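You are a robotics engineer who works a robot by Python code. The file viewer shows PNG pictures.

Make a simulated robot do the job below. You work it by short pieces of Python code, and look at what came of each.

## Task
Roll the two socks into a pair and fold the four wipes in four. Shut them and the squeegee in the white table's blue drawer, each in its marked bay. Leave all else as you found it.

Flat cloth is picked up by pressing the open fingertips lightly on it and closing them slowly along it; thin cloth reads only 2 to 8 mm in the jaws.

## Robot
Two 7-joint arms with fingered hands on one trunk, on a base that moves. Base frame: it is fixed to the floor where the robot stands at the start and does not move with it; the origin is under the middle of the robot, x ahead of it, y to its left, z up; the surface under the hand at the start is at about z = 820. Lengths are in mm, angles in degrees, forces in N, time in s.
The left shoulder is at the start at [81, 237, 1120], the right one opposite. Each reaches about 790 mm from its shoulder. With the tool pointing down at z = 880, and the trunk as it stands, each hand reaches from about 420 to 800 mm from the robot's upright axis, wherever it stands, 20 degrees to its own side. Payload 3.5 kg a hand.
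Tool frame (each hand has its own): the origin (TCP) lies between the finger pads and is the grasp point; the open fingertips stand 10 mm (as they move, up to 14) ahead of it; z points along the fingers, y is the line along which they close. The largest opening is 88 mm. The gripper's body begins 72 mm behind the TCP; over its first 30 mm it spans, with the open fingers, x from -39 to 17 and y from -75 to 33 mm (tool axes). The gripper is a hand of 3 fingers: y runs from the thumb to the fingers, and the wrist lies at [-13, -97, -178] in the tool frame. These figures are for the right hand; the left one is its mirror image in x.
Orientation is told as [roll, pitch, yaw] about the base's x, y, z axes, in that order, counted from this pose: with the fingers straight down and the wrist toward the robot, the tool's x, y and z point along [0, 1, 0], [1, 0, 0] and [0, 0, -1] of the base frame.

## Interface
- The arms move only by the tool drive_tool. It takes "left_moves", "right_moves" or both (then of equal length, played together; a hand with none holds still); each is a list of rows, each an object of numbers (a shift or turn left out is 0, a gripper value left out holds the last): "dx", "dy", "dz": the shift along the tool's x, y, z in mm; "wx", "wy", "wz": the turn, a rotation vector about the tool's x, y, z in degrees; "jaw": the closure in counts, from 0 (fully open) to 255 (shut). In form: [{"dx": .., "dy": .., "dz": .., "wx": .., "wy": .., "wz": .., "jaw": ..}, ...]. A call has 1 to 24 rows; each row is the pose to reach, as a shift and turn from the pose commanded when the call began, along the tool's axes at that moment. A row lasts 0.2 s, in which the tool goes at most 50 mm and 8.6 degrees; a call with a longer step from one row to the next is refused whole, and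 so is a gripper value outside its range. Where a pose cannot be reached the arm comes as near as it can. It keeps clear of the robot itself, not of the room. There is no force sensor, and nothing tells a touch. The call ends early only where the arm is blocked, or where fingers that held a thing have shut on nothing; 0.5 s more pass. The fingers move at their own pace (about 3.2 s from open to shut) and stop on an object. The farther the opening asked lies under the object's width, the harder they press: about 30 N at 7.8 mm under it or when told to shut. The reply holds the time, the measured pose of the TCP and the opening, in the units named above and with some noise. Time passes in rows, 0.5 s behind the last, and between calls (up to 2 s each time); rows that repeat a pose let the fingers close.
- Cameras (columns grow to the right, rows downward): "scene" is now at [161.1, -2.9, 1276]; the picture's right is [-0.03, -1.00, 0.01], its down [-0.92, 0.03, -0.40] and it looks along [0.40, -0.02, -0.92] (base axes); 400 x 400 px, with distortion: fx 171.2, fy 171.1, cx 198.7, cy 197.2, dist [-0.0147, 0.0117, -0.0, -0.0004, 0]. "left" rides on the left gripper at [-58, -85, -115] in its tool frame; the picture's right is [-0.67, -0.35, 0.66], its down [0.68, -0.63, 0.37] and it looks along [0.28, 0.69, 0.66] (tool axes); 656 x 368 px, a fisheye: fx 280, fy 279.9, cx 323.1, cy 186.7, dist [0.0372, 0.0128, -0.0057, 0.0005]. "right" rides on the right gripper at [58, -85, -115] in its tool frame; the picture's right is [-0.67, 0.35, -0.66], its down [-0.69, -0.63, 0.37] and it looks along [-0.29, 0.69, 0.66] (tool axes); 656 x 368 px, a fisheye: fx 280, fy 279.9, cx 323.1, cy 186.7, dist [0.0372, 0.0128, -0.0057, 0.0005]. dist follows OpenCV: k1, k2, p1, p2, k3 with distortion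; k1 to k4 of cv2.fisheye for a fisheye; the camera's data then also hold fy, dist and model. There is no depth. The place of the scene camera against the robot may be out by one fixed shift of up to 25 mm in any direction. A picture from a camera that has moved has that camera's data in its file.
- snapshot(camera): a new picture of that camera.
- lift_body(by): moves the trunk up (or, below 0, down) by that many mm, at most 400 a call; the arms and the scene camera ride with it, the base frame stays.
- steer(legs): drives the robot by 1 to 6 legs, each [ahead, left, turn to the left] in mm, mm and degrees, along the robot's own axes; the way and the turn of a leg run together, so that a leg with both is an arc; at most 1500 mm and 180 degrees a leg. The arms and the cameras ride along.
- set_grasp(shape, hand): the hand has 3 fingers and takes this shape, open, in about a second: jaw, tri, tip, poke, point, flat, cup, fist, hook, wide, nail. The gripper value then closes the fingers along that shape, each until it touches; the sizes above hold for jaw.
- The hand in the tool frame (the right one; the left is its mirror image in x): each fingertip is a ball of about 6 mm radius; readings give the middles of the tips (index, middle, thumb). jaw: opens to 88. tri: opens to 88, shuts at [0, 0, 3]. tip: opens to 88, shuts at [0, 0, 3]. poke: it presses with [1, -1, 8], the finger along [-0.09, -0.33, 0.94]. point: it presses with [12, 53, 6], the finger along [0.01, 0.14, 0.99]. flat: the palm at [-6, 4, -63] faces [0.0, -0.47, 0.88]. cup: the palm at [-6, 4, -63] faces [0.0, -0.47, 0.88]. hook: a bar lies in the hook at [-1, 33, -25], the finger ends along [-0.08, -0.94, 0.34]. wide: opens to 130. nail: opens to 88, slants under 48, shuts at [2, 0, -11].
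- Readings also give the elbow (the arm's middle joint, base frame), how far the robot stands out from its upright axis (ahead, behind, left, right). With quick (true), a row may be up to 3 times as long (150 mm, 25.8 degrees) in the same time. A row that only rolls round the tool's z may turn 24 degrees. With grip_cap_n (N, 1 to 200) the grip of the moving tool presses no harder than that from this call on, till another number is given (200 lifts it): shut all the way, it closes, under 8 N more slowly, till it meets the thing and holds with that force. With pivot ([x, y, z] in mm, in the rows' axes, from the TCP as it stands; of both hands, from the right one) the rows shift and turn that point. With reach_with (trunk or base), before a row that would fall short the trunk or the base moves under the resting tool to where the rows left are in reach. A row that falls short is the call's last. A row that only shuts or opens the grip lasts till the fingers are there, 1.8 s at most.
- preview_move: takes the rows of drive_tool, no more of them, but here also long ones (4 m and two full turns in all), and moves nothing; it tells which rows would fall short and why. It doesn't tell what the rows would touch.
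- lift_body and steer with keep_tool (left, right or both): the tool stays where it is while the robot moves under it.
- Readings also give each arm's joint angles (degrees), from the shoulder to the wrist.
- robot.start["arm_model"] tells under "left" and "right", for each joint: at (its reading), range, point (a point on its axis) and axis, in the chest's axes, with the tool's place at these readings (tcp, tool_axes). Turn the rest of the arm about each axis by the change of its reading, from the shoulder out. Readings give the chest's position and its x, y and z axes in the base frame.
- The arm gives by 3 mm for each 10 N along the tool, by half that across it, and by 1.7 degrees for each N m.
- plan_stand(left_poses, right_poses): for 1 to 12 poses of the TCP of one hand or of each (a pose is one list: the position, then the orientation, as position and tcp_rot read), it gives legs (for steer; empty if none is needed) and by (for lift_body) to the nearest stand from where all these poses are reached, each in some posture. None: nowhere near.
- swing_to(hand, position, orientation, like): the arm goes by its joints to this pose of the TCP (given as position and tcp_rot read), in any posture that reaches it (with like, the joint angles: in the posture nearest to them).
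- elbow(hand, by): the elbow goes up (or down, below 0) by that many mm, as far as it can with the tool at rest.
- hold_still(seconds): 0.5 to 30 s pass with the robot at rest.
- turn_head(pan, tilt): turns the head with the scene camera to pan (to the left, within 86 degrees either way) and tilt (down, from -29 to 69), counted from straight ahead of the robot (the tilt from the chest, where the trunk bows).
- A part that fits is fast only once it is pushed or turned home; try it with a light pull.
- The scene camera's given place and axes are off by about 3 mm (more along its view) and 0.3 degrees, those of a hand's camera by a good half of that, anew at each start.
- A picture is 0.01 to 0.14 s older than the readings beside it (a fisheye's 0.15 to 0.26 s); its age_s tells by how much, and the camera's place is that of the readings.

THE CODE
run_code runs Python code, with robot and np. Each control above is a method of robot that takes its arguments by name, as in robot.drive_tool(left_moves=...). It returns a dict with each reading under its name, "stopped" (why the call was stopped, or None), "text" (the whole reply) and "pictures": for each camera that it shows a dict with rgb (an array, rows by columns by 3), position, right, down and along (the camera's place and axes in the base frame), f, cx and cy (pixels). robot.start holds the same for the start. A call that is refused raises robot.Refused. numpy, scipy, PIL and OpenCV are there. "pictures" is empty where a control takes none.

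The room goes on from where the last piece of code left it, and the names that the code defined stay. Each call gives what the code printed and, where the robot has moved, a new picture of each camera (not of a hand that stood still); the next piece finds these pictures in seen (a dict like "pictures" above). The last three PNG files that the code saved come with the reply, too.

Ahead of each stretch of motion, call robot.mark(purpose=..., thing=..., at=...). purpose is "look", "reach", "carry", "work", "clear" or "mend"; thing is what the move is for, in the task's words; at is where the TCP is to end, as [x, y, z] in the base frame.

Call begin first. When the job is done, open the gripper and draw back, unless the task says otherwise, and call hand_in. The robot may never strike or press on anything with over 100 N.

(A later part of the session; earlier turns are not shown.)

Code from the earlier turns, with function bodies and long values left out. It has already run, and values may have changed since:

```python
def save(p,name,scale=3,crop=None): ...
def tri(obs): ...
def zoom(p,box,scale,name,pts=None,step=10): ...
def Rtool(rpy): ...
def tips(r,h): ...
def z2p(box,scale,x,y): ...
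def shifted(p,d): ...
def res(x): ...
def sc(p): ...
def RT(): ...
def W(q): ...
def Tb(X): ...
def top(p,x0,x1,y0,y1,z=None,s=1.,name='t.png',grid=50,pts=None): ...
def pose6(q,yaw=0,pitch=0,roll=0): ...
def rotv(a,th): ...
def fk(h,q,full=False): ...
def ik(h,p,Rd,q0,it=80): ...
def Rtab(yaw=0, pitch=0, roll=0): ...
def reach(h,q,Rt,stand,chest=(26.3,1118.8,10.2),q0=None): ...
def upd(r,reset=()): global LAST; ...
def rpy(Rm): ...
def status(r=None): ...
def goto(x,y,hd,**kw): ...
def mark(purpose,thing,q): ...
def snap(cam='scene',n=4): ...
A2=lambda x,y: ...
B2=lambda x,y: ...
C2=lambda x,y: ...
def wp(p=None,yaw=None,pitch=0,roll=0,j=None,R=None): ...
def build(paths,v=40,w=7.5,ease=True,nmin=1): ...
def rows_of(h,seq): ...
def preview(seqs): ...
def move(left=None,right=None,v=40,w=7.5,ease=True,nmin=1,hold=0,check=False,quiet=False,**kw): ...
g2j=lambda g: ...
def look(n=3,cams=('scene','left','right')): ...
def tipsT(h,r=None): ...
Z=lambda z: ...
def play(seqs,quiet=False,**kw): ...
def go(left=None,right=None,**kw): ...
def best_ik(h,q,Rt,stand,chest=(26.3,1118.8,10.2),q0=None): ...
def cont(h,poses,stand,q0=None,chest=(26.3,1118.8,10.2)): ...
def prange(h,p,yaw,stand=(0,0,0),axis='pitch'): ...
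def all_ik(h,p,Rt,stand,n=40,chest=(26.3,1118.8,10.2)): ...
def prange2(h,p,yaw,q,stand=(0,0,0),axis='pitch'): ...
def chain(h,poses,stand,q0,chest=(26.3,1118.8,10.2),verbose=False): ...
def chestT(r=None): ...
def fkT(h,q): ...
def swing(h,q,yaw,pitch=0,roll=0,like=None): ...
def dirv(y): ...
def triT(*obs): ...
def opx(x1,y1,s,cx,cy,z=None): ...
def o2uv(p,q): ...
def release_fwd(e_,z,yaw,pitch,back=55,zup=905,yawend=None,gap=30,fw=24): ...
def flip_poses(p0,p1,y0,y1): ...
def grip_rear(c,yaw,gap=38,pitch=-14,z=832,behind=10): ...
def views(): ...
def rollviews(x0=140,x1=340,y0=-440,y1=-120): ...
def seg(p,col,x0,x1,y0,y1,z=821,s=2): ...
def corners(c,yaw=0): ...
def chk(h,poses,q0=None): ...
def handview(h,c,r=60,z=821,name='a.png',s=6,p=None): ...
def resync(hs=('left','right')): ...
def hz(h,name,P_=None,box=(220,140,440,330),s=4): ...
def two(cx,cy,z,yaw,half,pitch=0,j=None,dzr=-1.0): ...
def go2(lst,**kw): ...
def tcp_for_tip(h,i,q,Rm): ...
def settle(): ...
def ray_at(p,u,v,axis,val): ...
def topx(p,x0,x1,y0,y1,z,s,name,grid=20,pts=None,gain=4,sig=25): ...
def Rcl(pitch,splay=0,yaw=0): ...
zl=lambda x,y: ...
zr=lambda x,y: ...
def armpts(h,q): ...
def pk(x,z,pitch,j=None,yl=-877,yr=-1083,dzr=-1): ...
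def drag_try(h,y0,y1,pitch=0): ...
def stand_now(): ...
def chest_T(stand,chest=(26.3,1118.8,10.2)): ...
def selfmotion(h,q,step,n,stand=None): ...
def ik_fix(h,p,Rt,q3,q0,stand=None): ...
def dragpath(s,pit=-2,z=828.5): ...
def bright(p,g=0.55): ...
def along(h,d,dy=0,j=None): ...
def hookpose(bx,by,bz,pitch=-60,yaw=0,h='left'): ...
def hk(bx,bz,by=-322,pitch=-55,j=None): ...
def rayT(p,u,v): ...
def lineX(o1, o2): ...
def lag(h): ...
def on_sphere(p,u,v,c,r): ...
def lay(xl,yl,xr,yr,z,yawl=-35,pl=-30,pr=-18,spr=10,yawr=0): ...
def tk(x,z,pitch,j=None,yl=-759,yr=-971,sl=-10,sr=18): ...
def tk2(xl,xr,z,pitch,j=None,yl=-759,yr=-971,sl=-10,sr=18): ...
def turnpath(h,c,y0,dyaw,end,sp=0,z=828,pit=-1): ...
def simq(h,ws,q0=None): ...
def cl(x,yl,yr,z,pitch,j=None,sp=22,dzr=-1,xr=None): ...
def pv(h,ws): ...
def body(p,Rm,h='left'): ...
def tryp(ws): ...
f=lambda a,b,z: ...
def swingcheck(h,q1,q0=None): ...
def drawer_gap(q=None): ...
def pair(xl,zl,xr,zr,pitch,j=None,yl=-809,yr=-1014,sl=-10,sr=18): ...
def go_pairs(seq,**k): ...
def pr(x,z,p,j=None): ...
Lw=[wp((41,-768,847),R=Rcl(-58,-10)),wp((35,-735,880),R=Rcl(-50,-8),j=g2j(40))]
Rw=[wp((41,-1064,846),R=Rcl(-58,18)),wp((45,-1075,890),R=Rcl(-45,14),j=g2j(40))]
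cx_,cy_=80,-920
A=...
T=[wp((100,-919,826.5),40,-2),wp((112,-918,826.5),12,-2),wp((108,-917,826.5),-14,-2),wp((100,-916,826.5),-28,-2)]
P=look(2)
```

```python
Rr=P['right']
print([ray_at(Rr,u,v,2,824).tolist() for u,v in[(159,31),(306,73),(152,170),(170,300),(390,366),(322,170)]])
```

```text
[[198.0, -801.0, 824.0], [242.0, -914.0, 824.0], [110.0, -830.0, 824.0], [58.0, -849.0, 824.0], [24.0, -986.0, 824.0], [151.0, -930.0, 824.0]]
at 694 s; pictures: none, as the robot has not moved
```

```python
mark('work','purple wipe',(90,-903,827))
r=go(right=[wp((101,-912,842),-22,-2),wp((105,-897,842),10,-2),wp((106,-894,826),14,-2)],v=16,w=8,quiet=True)
print(lag('right'))
r=go(right=[wp((100,-898,826),0,-2),wp((88,-903,826),-9,-2)],v=8,w=4.5,quiet=True)
r=go(right=[wp((86,-905,850),-8,-5,j=g2j(80)),wp((20,-950,885),R=Rcl(-36,16),j=g2j(62))],v=26)
P=look(3); save(bright(P['right'],.7),'r.png',1.6); save(bright(P['left'],.7),'l.png',1.6); topx(bright(P['scene'],.8),-80,260,-1080,-760,825,3,'t.png',grid=20,gain=2)
```

```text
[ 0.9 -1.7  1.5]
t 700.8 stopped None stand [-554. -868.] 0.2 chest z 1116.7
  left [  35.7 -735.6  879.4] cmd [  35. -735.  880.] rpy [ -8.5 -50.2   0. ] gap 39.8 [[-4.9, 25.8, 2.1], [8.8, 25.6, 2.7], [-0.1, -25.2, 2.2]] q [60, 54, -76, 113, -10, -80, 133]
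  right [  20.6 -952.9  883.8] cmd [  20. -950.  885.] rpy [ 15.7 -35.9  -0. ] gap 62.9 [[4.8, 37.6, 2.8], [-8.6, 37.8, 2.5], [-0.6, -36.8, 3.4]] q [64, 53, -72, 116, 10, -74, 126]
at 701 s; pictures: scene, right, r.png, l.png, t.png
```

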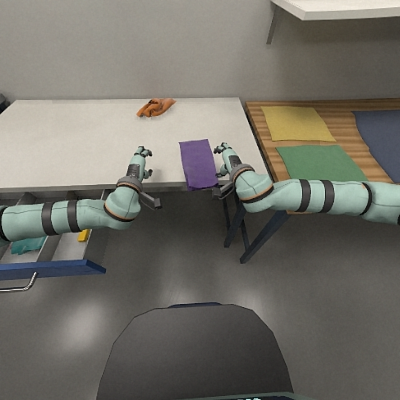

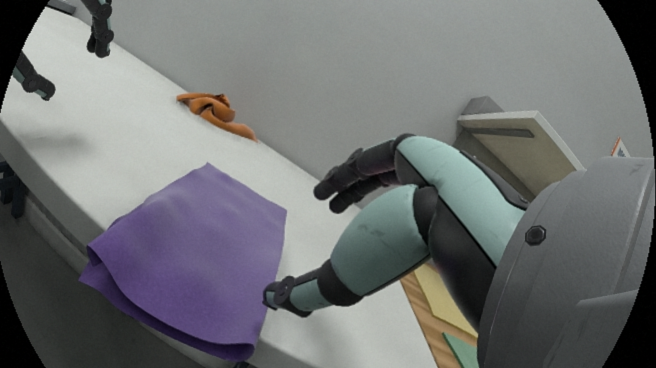

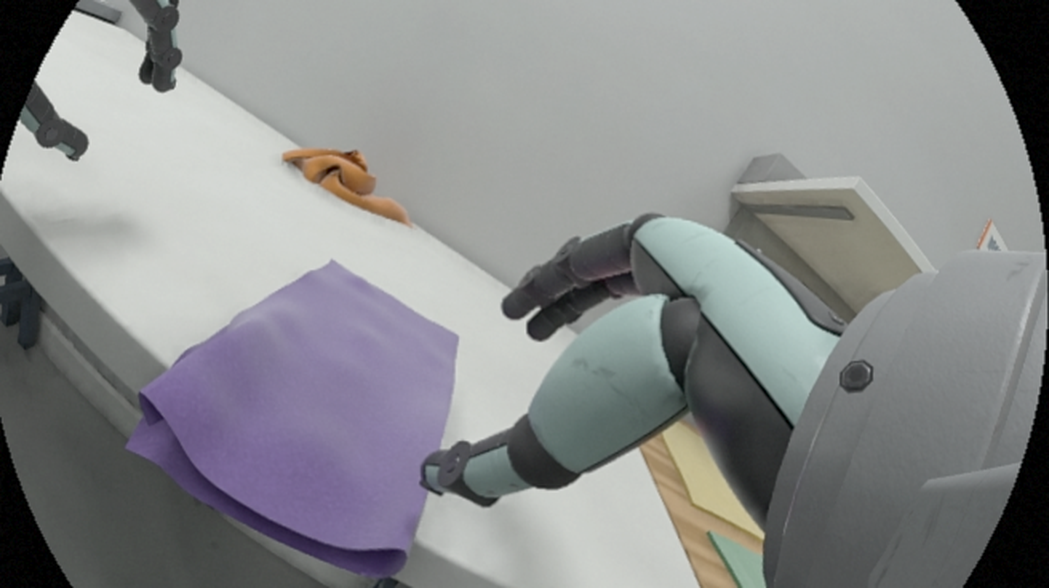

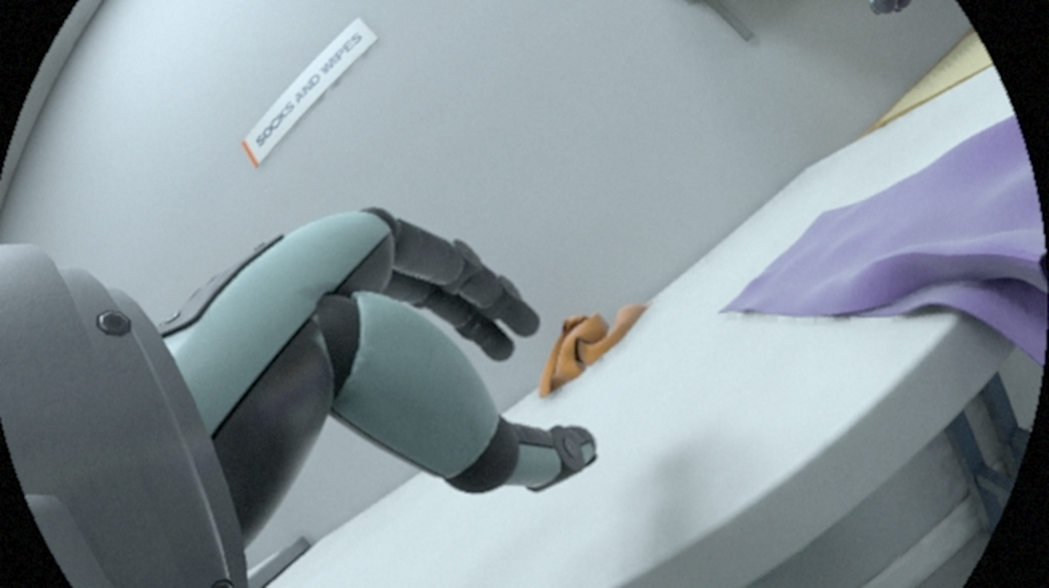

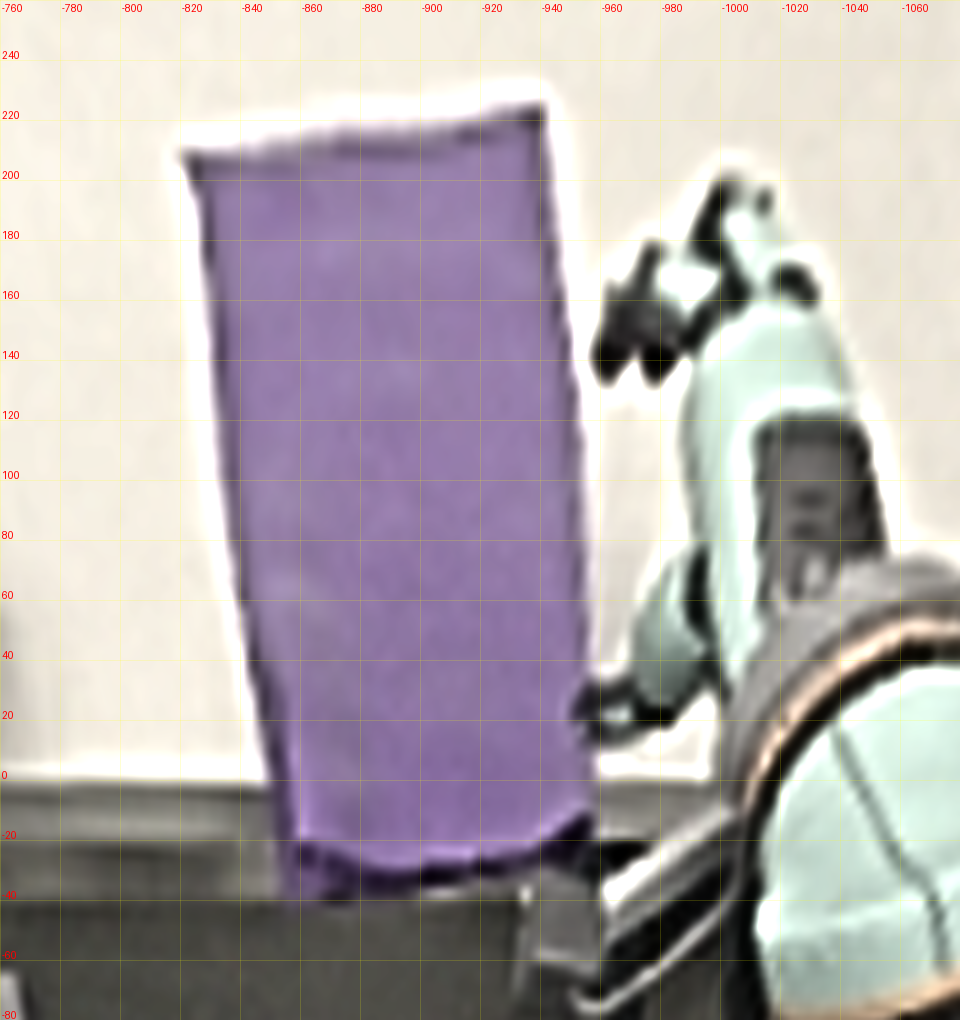

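```python
S=snap('scene',6); Rr=P['right']
zoom(bright(S,.6),(178,170,228,200),20,'s.png',step=5)
zoom(bright(Rr,.6),(65,225,285,368),4.6,'r.png',step=10)
```

```text
at 701 s; pictures: s.png, r.png
```

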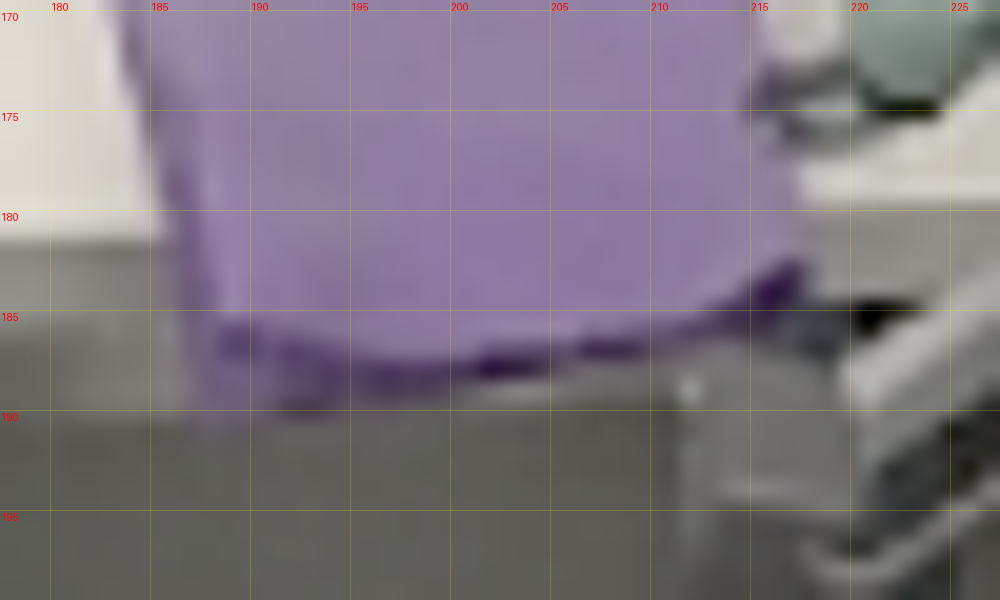

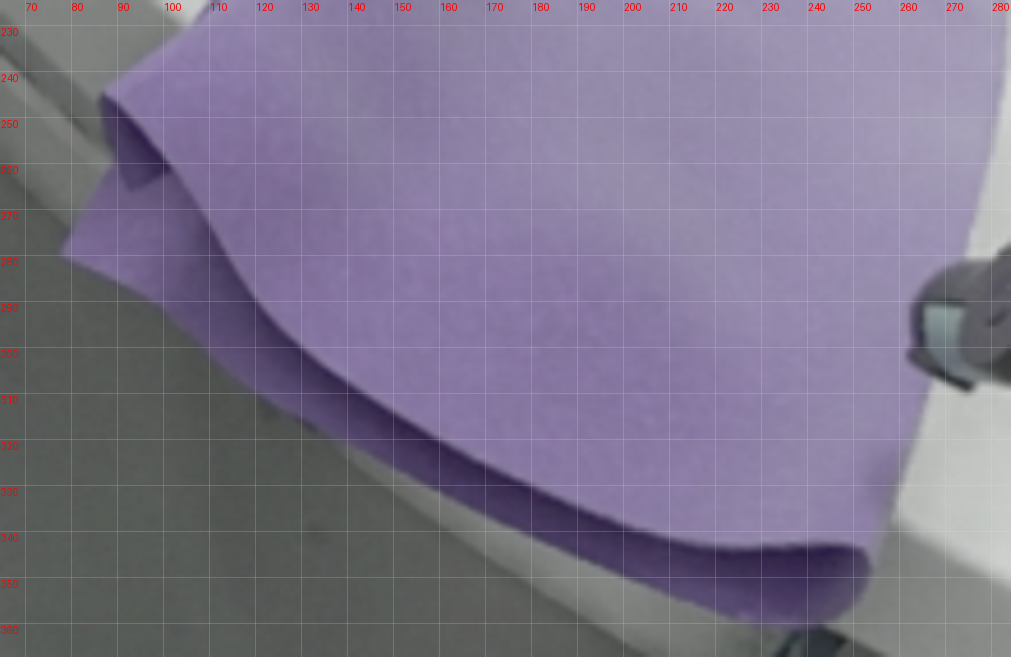

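```python
print('BL',triT((S,187.3,191),(Rr,78,279.5)))
print('TL',triT((S,188.7,185.5),(Rr,86.5,245)))
print('crease top',triT((S,217.3,182.5),(Rr,251,343)))
print('crease bot',triT((S,215,186.3),(Rr,240,360)))
print('mid top',triT((S,200,187.4),(Rr,135,305)))
print('far',ray_at(Rr,208,162,2,824),ray_at(Rr,287,211,2,824))
```

```text
BL (array([ -18.7, -853.3,  792.6]), [[0.0, 0.1], [0.2, -0.2]])
TL (array([ -25.8, -859.3,  830.4]), [[-0.0, 0.3], [1.5, -1.4]])
crease top (array([ -17.7, -954.2,  832.5]), [[0.0, -0.0], [-0.2, 0.1]])
crease bot (array([ -77.7, -937.4,  887.2]), [[0.8, 0.5], [-5.8, -10.1]])
mid top (array([ -27.9, -896.4,  821.2]), [[-0.0, 0.2], [1.0, -1.1]])
far [ 204. -826.  824.] [ 221. -942.  824.]
at 701 s; pictures: none, as the robot has not moved
```

```python
k=dict(yl=-869,yr=-939,sl=-25,sr=25)
mark('reach','purple wipe',(-12,-905,823))
seq=[pair(-50,858,-50,856,-56,g2j(62),yl=-835,yr=-955,sl=-18,sr=22),pair(-60,830,-60,830,-66,g2j(62),**k),pair(-42,810,-42,811,-75,g2j(62),**k)]
full=seq+[pair(-3,810,-3,811,-75,**k)]
print(preview(build({'left':[s[0] for s in full],'right':[s[1] for s in full]}))['text'][:300])
print(drawer_gap(simq('left',[s[0] for s in seq])[2]),simq('left',[s[0] for s in full]),simq('right',[s[1] for s in full]))
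```

```text
every row is in reach
left fingertips at the last pose, as now bent (base frame): [[217.0, -549.0, 835.0], [226.0, -539.0, 833.0], [206.0, -542.0, 784.0]]
right fingertips at the last pose, as now bent (base frame): [[204.0, -609.0, 845.0], [206.0, -623.0, 844.0], [186.0, -609.0, 773.0]]
(62, [-278.0, -542.0, 901.0]) (np.float64(0.1), 82, array([ 54.,  26., -87.,  78., -54., -87., 166.])) (np.float64(0.1), 75, array([ 47.,  37., -81.,  85., -64., -81., 168.]))
at 701 s; pictures: scene
```

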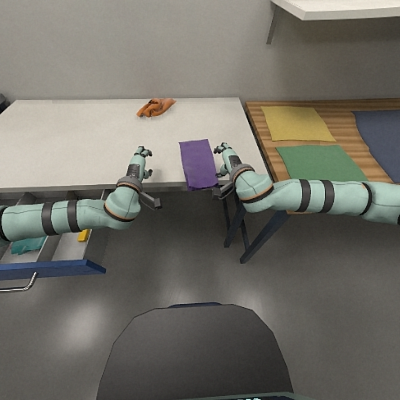

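```python
PT=-71
seq=[pair(-45,862,-45,860,-54,g2j(62),yl=-835,yr=-955,sl=-18,sr=22),pair(-58,832,-58,832,-64,g2j(62),**k),pair(-42,811,-42,812,PT,g2j(62),**k)]
r=go_pairs(seq,v=26)
print(drawer_gap())
print(drawer_gap(simq('left',[pair(-2,811,-2,812,PT,**k)[0]])[2]))
```

```text
t 703.1 stopped None stand [-554. -868.] 0.2 chest z 1117.0
  left [ -41.5 -869.6  810.8] cmd [ -42. -869.  811.] rpy [-24.5 -71.1  -0.6] gap 60.7 [[-5.0, 36.7, 2.9], [9.6, 37.4, 3.5], [-0.3, -37.7, 2.2]] q [51, 30, -88, 91, -50, -89, 158]
  right [ -42.  -942.1  810.6] cmd [ -42. -939.  812.] rpy [ 24.4 -70.9   0.4] gap 62.9 [[4.8, 37.6, 2.8], [-8.6, 37.8, 2.5], [-0.6, -36.8, 3.4]] q [44, 42, -82, 97, -60, -82, 161]
(69, [-274.0, -534.0, 908.0])
(77, [-261.0, -548.0, 916.0])
at 703 s; pictures: scene, right, left
```

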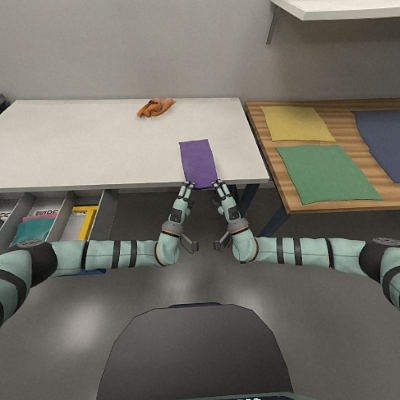

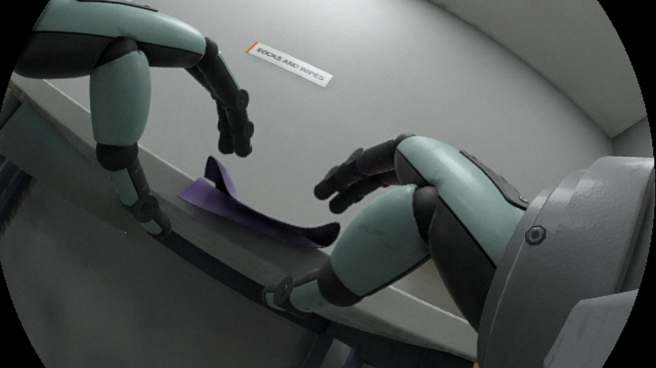

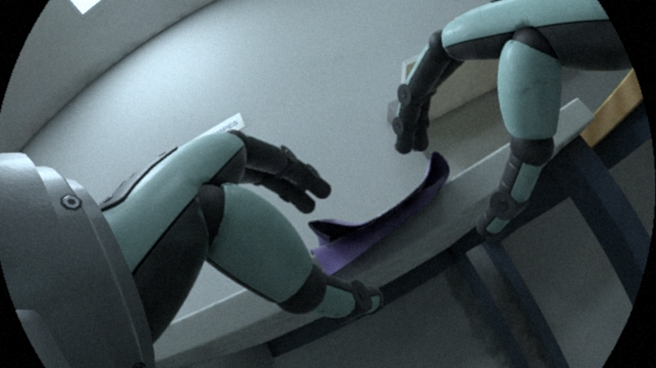

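```python
r=go_pairs([pair(-2,811,-2,813,PT,**k)],v=16,quiet=True)
print(drawer_gap(),tipsT('left')[2],tipsT('right')[2])
r=go_pairs([pair(-6,814,-5,816,PT,g2j(30),**k)],hold=2,grip_cap_n=14,quiet=True)
r=go_pairs([pair(-13,824,-8,825,PT,255,**k)],hold=2,grip_cap_n=14)
print(drawer_gap())
P=look(2); save(bright(P['left'],.6),'l.png',1.6); save(bright(P['right'],.6),'r.png',1.6)
```

```text
(80, [-258.0, -547.0, 919.0]) [ -11.43504183 -870.18565575  774.54202068] [ -10.24801393 -941.47386498  775.74715798]
t 709.5 stopped None stand [-554. -868.] 0.2 chest z 1117.1
  left [ -11.8 -869.7  823.5] cmd [ -13. -869.  824.] rpy [-24.3 -71.   -0.6] gap 7.0 [[-5.6, 8.3, 3.5], [10.1, 7.3, 2.7], [-2.6, -3.4, 0.3]] q [54, 30, -87, 88, -49, -86, 158]
  right [  -7.5 -941.9  823.6] cmd [  -8. -939.  825.] rpy [ 24.3 -70.8   0.5] gap 5.8 [[4.0, 7.5, 2.0], [-8.5, 6.1, 2.3], [0.5, -4.6, 1.6]] q [48, 42, -81, 94, -58, -79, 162]
(83, [-260.0, -538.0, 921.0])
at 710 s; pictures: scene, right, left, l.png, r.png
```

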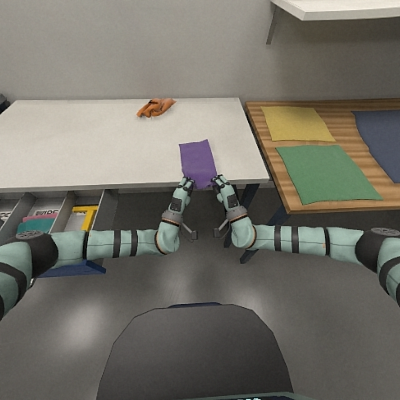

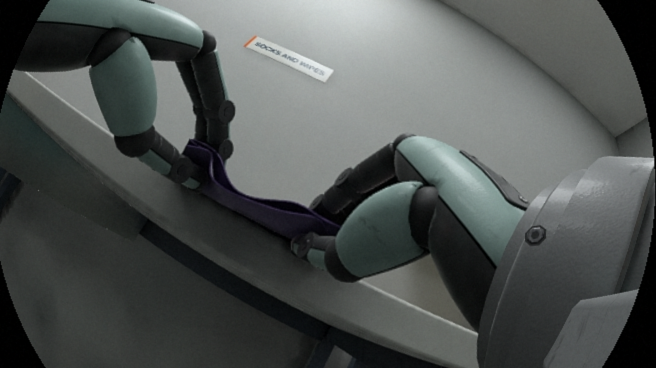

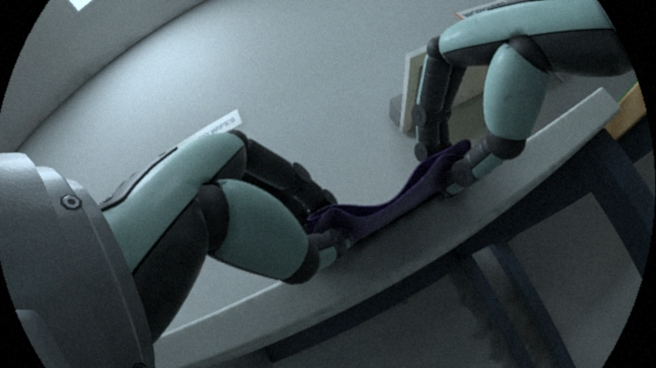

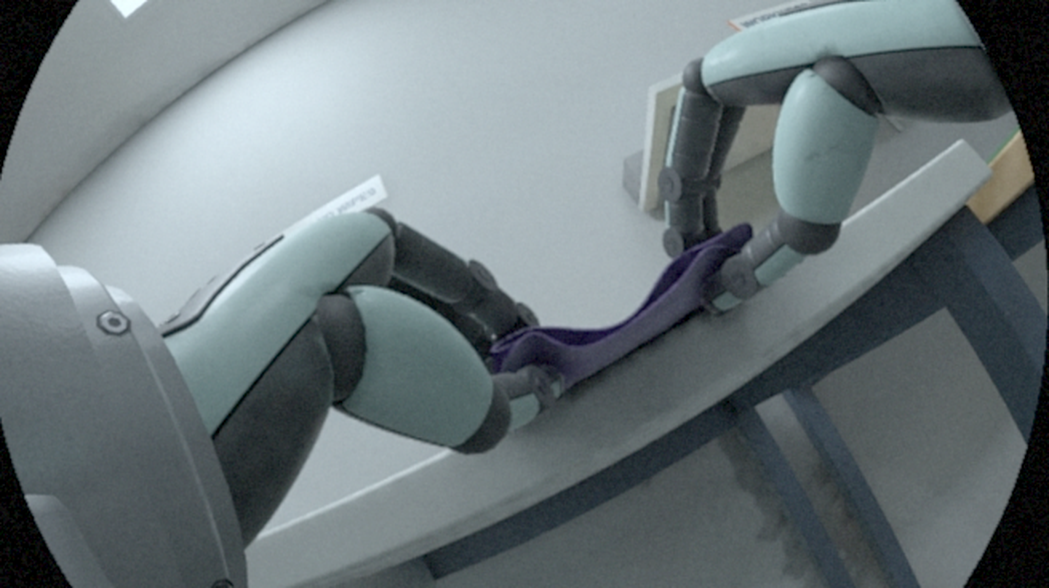

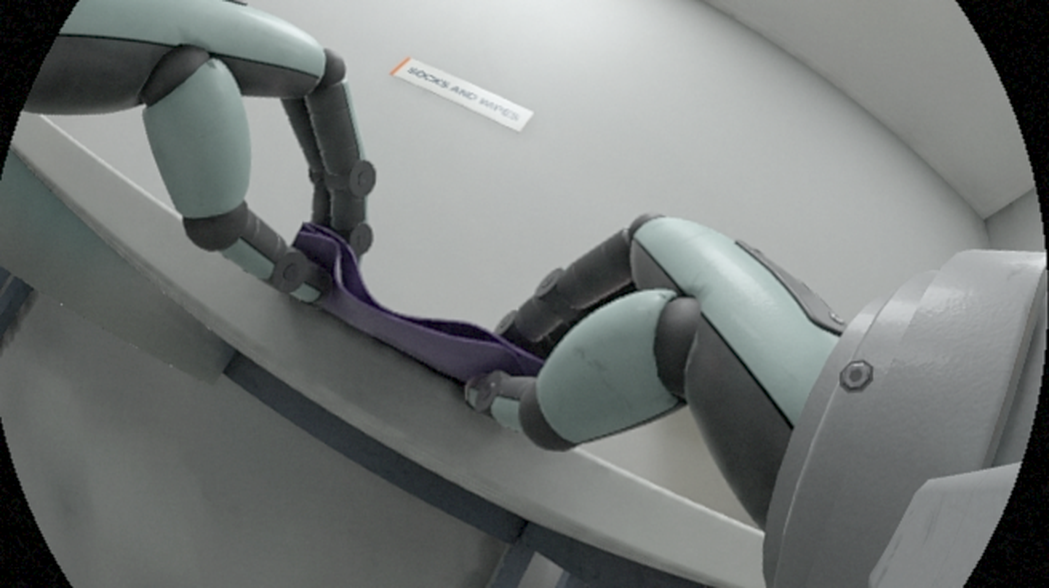

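```python
mark('work','purple wipe',(-12,-905,841))
k=dict(yl=-867,yr=-940,sl=-24,sr=24)
def pq(x,z,p,j=None,dx=3): return pair(x,z,x+dx,z,p,j,**k)
seq=[pq(8,875,-58),pq(28,975,-34),pq(10,1066,-22),pq(-32,1020,-22),pq(25,1008,-22),pq(72,972,-22),pq(118,936,-22),pq(146,921,-22)]
r=go_pairs(seq[:3],v=36,quiet=True)
r=go_pairs(seq[3:],v=22)
P=look(3); save(bright(P['left'],.6),'l.png',1.6); save(bright(P['right'],.6),'r.png',1.6); topx(bright(P['scene'],.7),-80,200,-1030,-790,821,3.5,'t.png',grid=20,gain=2)
```

```text
t 715.4 stopped None stand [-554. -868.] 0.2 chest z 1117.4
  left [ 146.5 -868.1  920.5] cmd [ 146. -867.  921.] rpy [-24.1 -21.9  -0.3] gap 3.6 [[-5.6, 8.3, 3.5], [8.6, 5.1, 1.8], [-0.7, -2.9, 0.8]] q [84, 36, -72, 77, 38, -47, 104]
  right [ 149.7 -942.5  919.8] cmd [ 149. -940.  921.] rpy [ 23.7 -22.    0.3] gap 5.5 [[4.0, 7.5, 2.0], [-8.5, 6.1, 2.3], [0.5, -4.6, 1.6]] q [84, 48, -78, 82, 38, -38, 102]
at 715 s; pictures: scene, right, left, l.png, r.png, t.png
```

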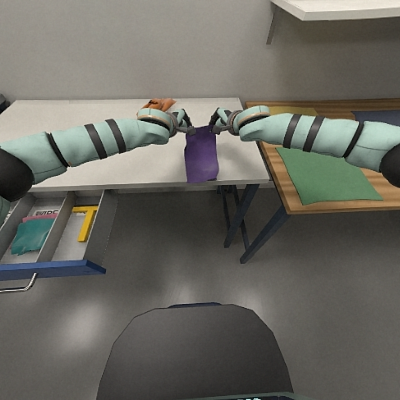

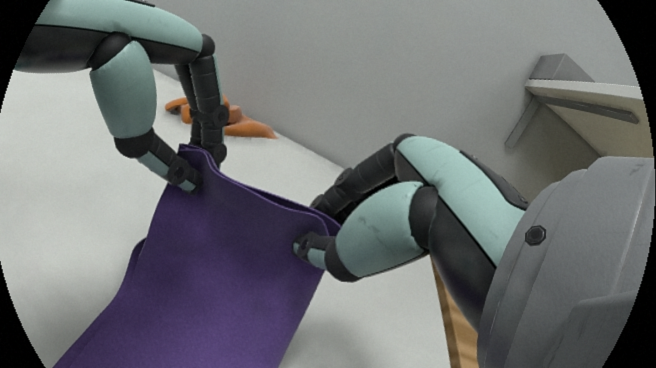

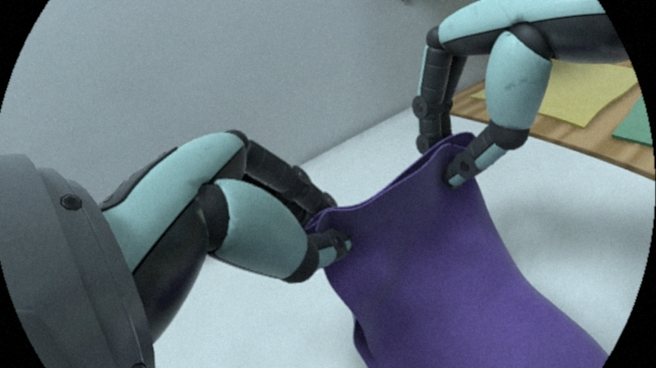

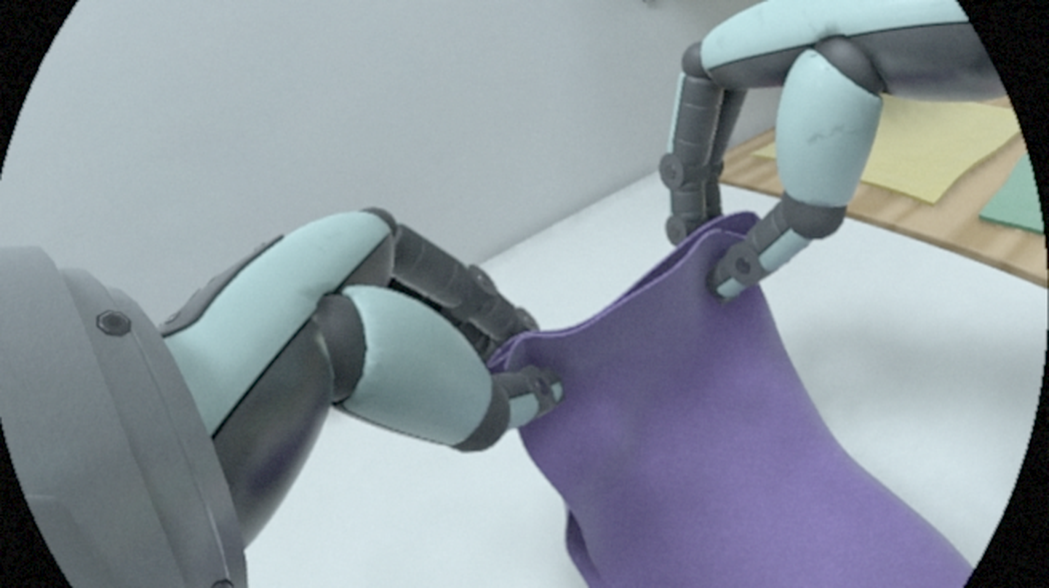

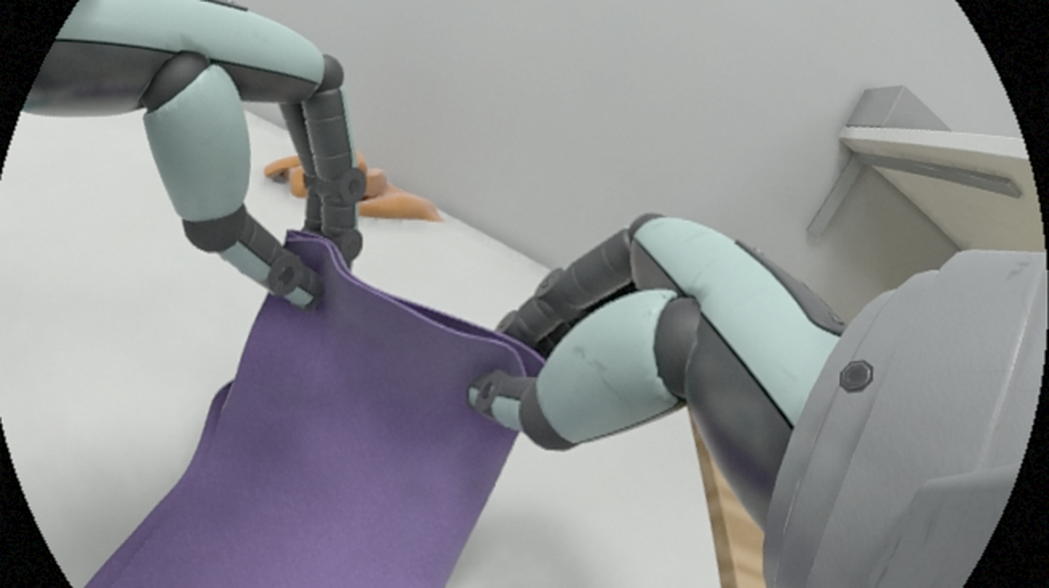

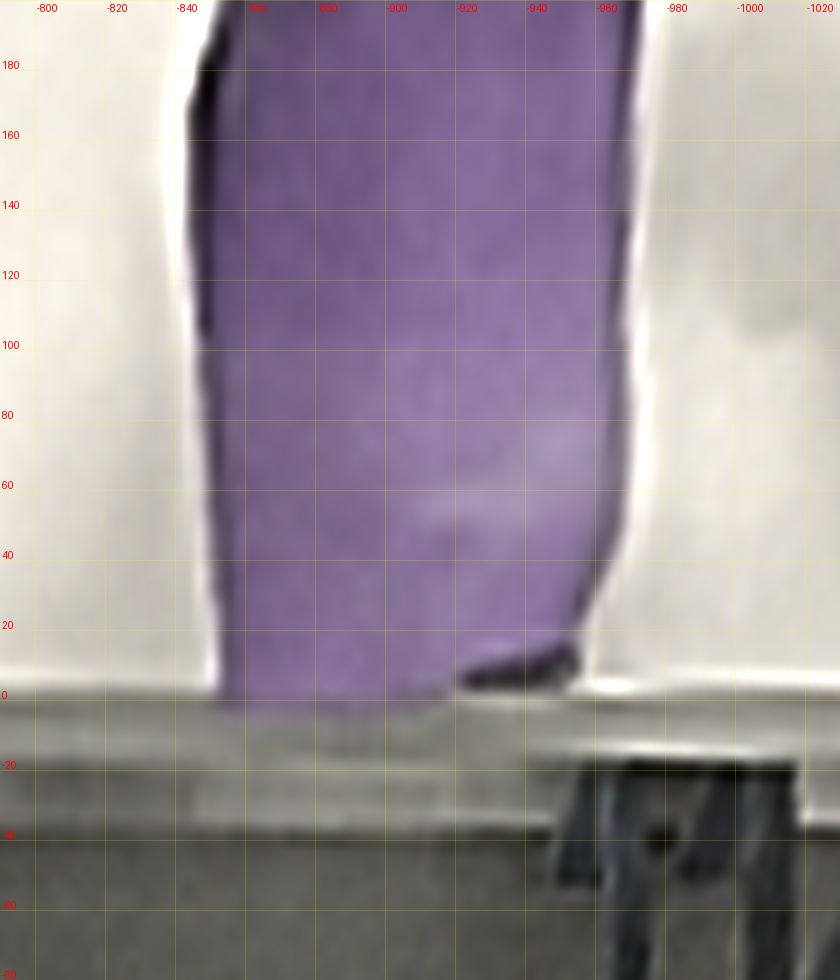

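```python
k=dict(yl=-868,yr=-941,sl=-24,sr=24)
seq=[pq(120,920,-26),pq(84,902,-38),pq(50,874,-52),pq(24,852,-62),pq(10,842,-65)]
print(drawer_gap(simq('left',[s[0] for s in seq])[2]))
r=go_pairs(seq,v=18)
print(drawer_gap())
P=look(3); save(bright(P['left'],.6),'l.png',1.6); save(bright(P['right'],.6),'r.png',1.6); topx(bright(P['scene'],.7),-60,180,-1030,-790,828,3.5,'t.png',grid=20,gain=2)
```

```text
(77, [-279.0, -531.0, 904.0])
t 717.9 stopped None stand [-554. -868.] 0.2 chest z 1117.6
  left [  10.5 -869.1  842.1] cmd [  10. -868.  842.] rpy [-24.5 -65.1   0.5] gap 3.6 [[-5.6, 8.3, 3.5], [8.6, 5.1, 1.8], [-0.7, -2.9, 0.8]] q [49, 30, -73, 92, -50, -70, 145]
  right [  12.4 -944.1  841.1] cmd [  13. -941.  842.] rpy [ 23.1 -65.1   0.8] gap 5.5 [[4.0, 7.5, 2.0], [-8.5, 6.1, 2.3], [0.5, -4.6, 1.6]] q [40, 41, -64, 98, -60, -59, 147]
(83, [-277.0, -530.0, 908.0])
at 718 s; pictures: scene, right, left, l.png, r.png, t.png
```

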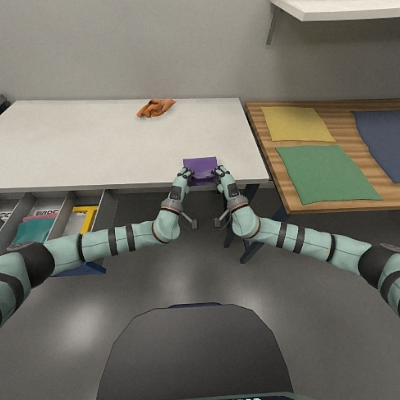

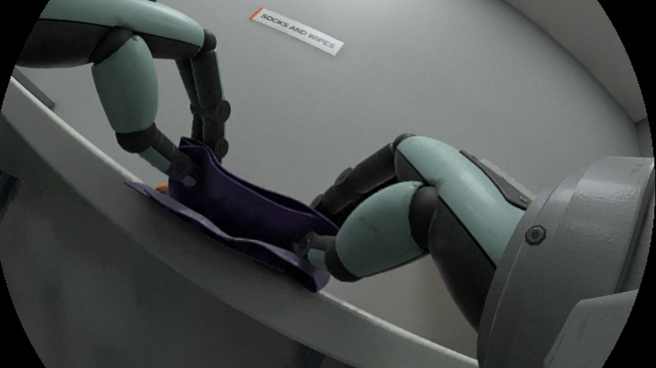

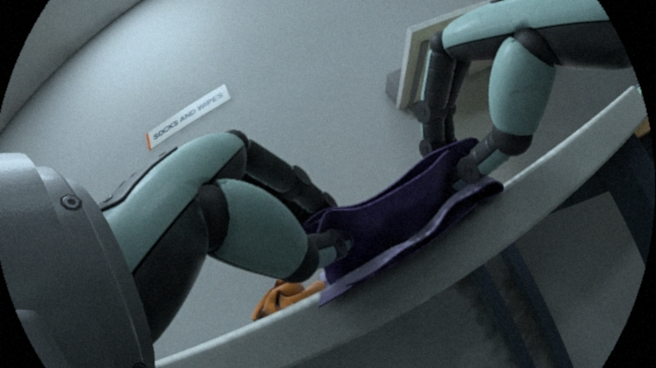

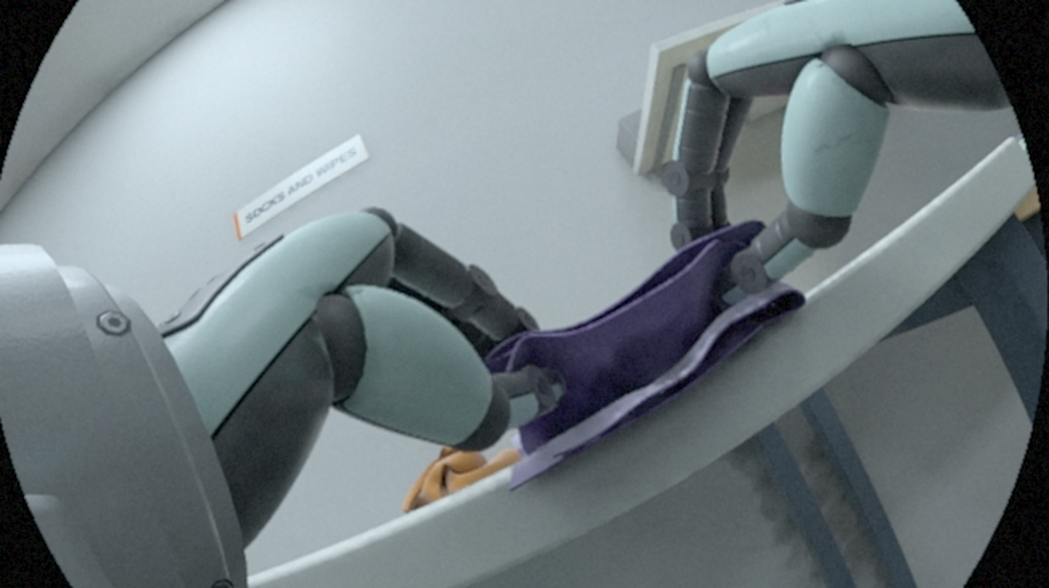

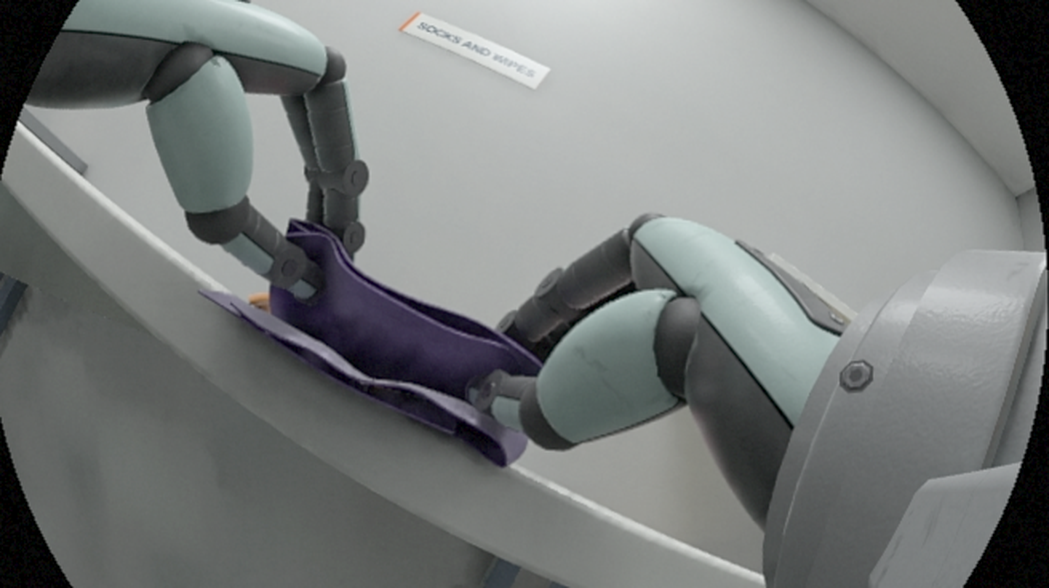

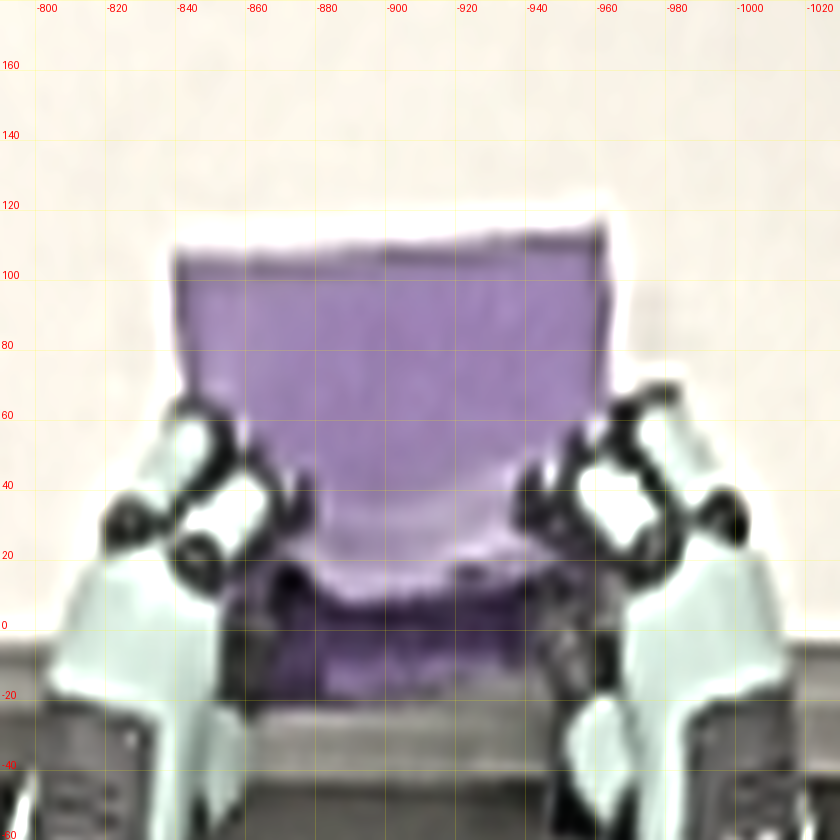

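```python
L=P['left']; Rr=P['right']
print('BL',triT((L,318.5,306),(Rr,123,182)))
print('BR',triT((L,503,187),(Rr,316,291)))
print('TL',triT((L,303,227),(Rr,180,138)))
print('TR',triT((L,479,140),(Rr,341,232)))
print('Tm',triT((L,327,208),(Rr,205,146)))
```

```text
BL (array([ -14.4, -848.2,  814. ]), [[0.8, 1.7], [1.0, -1.3]])
BR (array([  -8.7, -957.3,  818.3]), [[0.6, 1.3], [1.0, -1.3]])
TL (array([  -9. , -857.7,  850.7]), [[1.5, 2.7], [1.5, -2.4]])
TR (array([ -22. , -953.2,  844.7]), [[-0.5, -0.6], [-0.3, 0.9]])
Tm (array([  -8.2, -872.4,  853.8]), [[1.3, 2.4], [1.3, -2.2]])
at 718 s; pictures: none, as the robot has not moved
```

```python
k=dict(yl=-865,yr=-941,sl=-24,sr=24)
r=go_pairs([pair(0,840,4,841,-66,**k)],v=8,quiet=True)
mark('clear','purple wipe',(0,-800,850))
r=go_pairs([pair(0,842,4,843,-66,g2j(20),**k)],hold=1,grip_cap_n=200,quiet=True)
Lw=[wp((-2,-820,844),R=Rcl(-66,-22)),wp((-30,-805,862),R=Rcl(-60,-16),j=g2j(50))]
Rw=[wp((2,-990,845),R=Rcl(-66,22)),wp((10,-1000,885),R=Rcl(-48,16),j=g2j(44))]
print(drawer_gap(simq('left',Lw[:1])[2]),drawer_gap(simq('left',Lw)[2]))
r=go(left=Lw,right=Rw,v=18)
print(drawer_gap())
P=look(3); save(bright(P['left'],.7),'l.png',1.6); save(bright(P['right'],.7),'r.png',1.6); topx(bright(P['scene'],.7),-60,180,-1030,-790,828,3.5,'t.png',grid=20,gain=2)
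```

```text
(76, [-292.0, -490.0, 916.0]) (90, [-310.0, -472.0, 914.0])
t 723.2 stopped None stand [-554. -868.] 0.2 chest z 1117.8
  left [ -29.  -805.4  861.9] cmd [ -30. -805.  862.] rpy [-16.1 -60.1  -0.1] gap 48.2 [[-5.2, 29.2, 2.6], [8.4, 31.2, 2.7], [1.1, -31.5, 2.5]] q [42, 41, -69, 112, -37, -77, 130]
  right [   10.5 -1003.2   884.1] cmd [   10. -1000.   885.] rpy [ 15.5 -48.1   0.3] gap 42.0 [[6.2, 27.5, 4.4], [-10.4, 28.0, 3.9], [-0.6, -29.4, 1.9]] q [43, 55, -57, 118, -16, -62, 120]
(92, [-309.0, -473.0, 914.0])
at 723 s; pictures: scene, right, left, l.png, r.png, t.png
```

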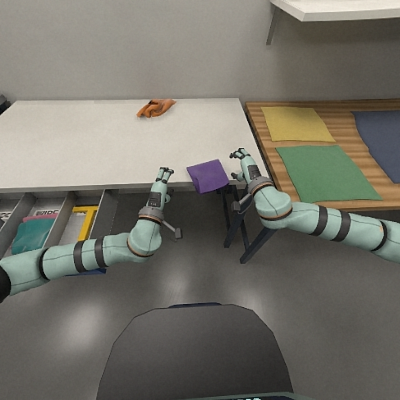

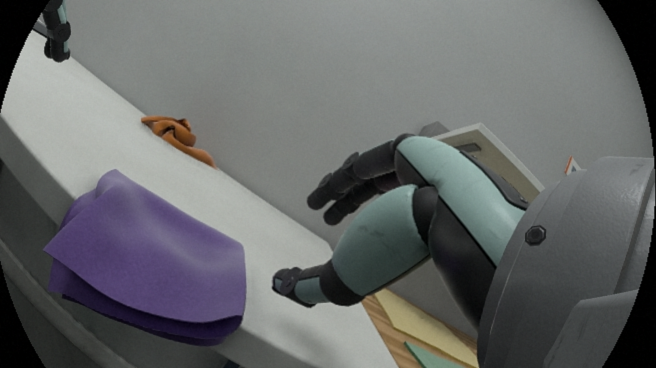

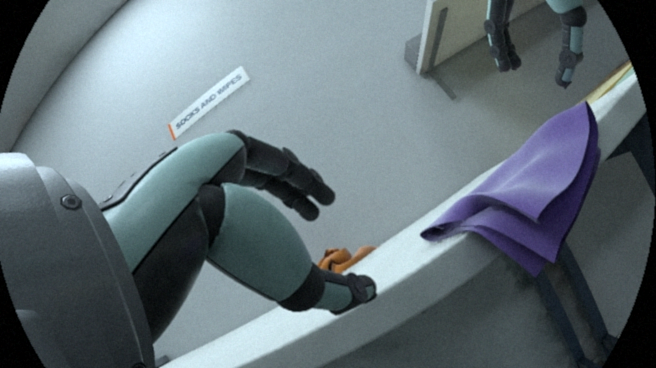

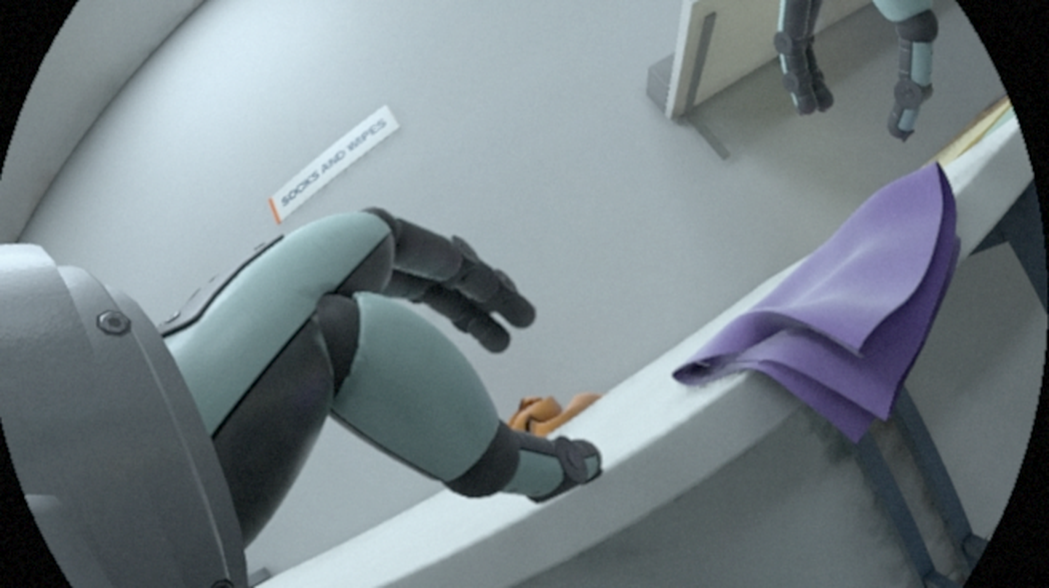

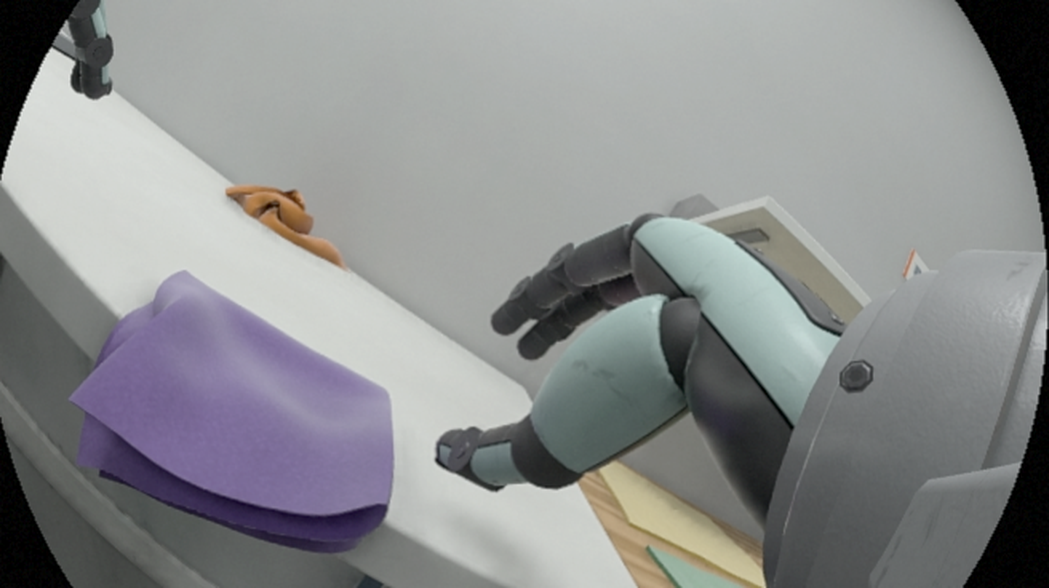

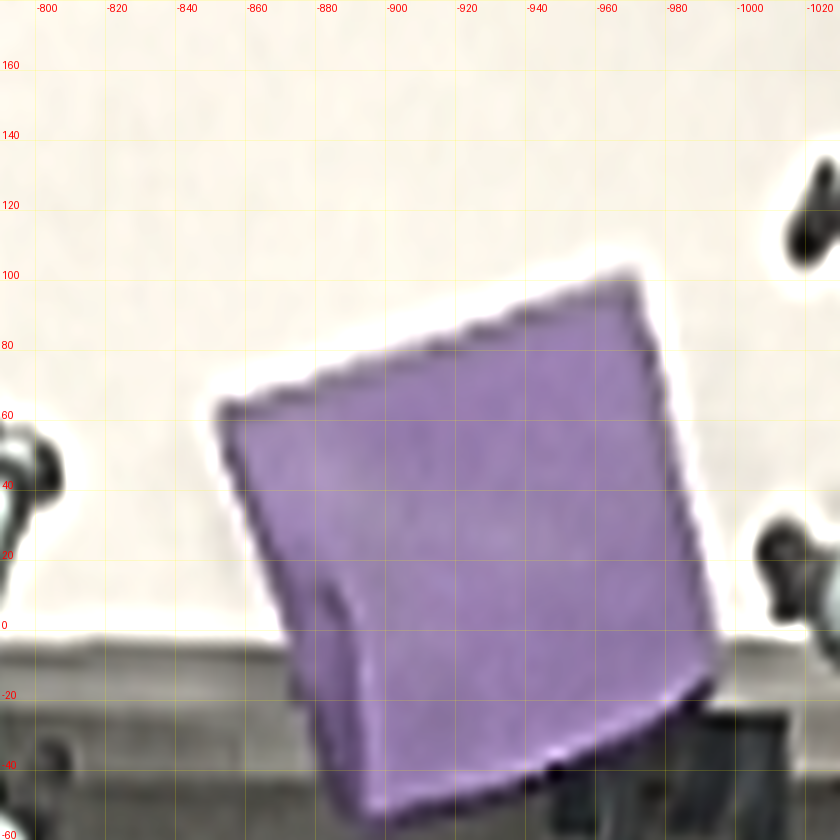

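```python
L=P['left']; Rr=P['right']; S=P['scene']
print('top corner',triT((L,538,222),(Rr,43,250)))
print('2nd',triT((L,556,262),(Rr,50,290)))
print('bot',triT((L,535,277),(Rr,62,296)))
print('crease top',triT((L,586,102),(Rr,241,315)))
print('crease bot',triT((L,599,150),(Rr,220,343)))
print('far',ray_at(L,421,235,2,824),ray_at(Rr,245,247,2,830))
zoom(bright(L,.6),(410,90,610,290),5,'l.png',step=10); zoom(bright(Rr,.6),(30,160,260,360),4.5,'r.png',step=10)
```

```text
top corner (array([ -41.3, -897.8,  810.1]), [[-3.8, -1.8], [-1.4, 4.5]])
2nd (array([ -29.4, -900.9,  780.8]), [[-4.0, -1.8], [-1.4, 4.5]])
bot (array([  -8. , -896. ,  767.8]), [[2.8, 1.2], [0.7, -3.2]])
crease top (array([ -24.9, -992.6,  840.1]), [[-2.8, -0.8], [-0.6, 4.4]])
crease bot (array([  -5.3, -994.2,  806. ]), [[-3.3, -0.9], [-0.6, 4.6]])
far [ 141. -863.  824.] [ 111. -974.  830.]
at 723 s; pictures: l.png, r.png
```

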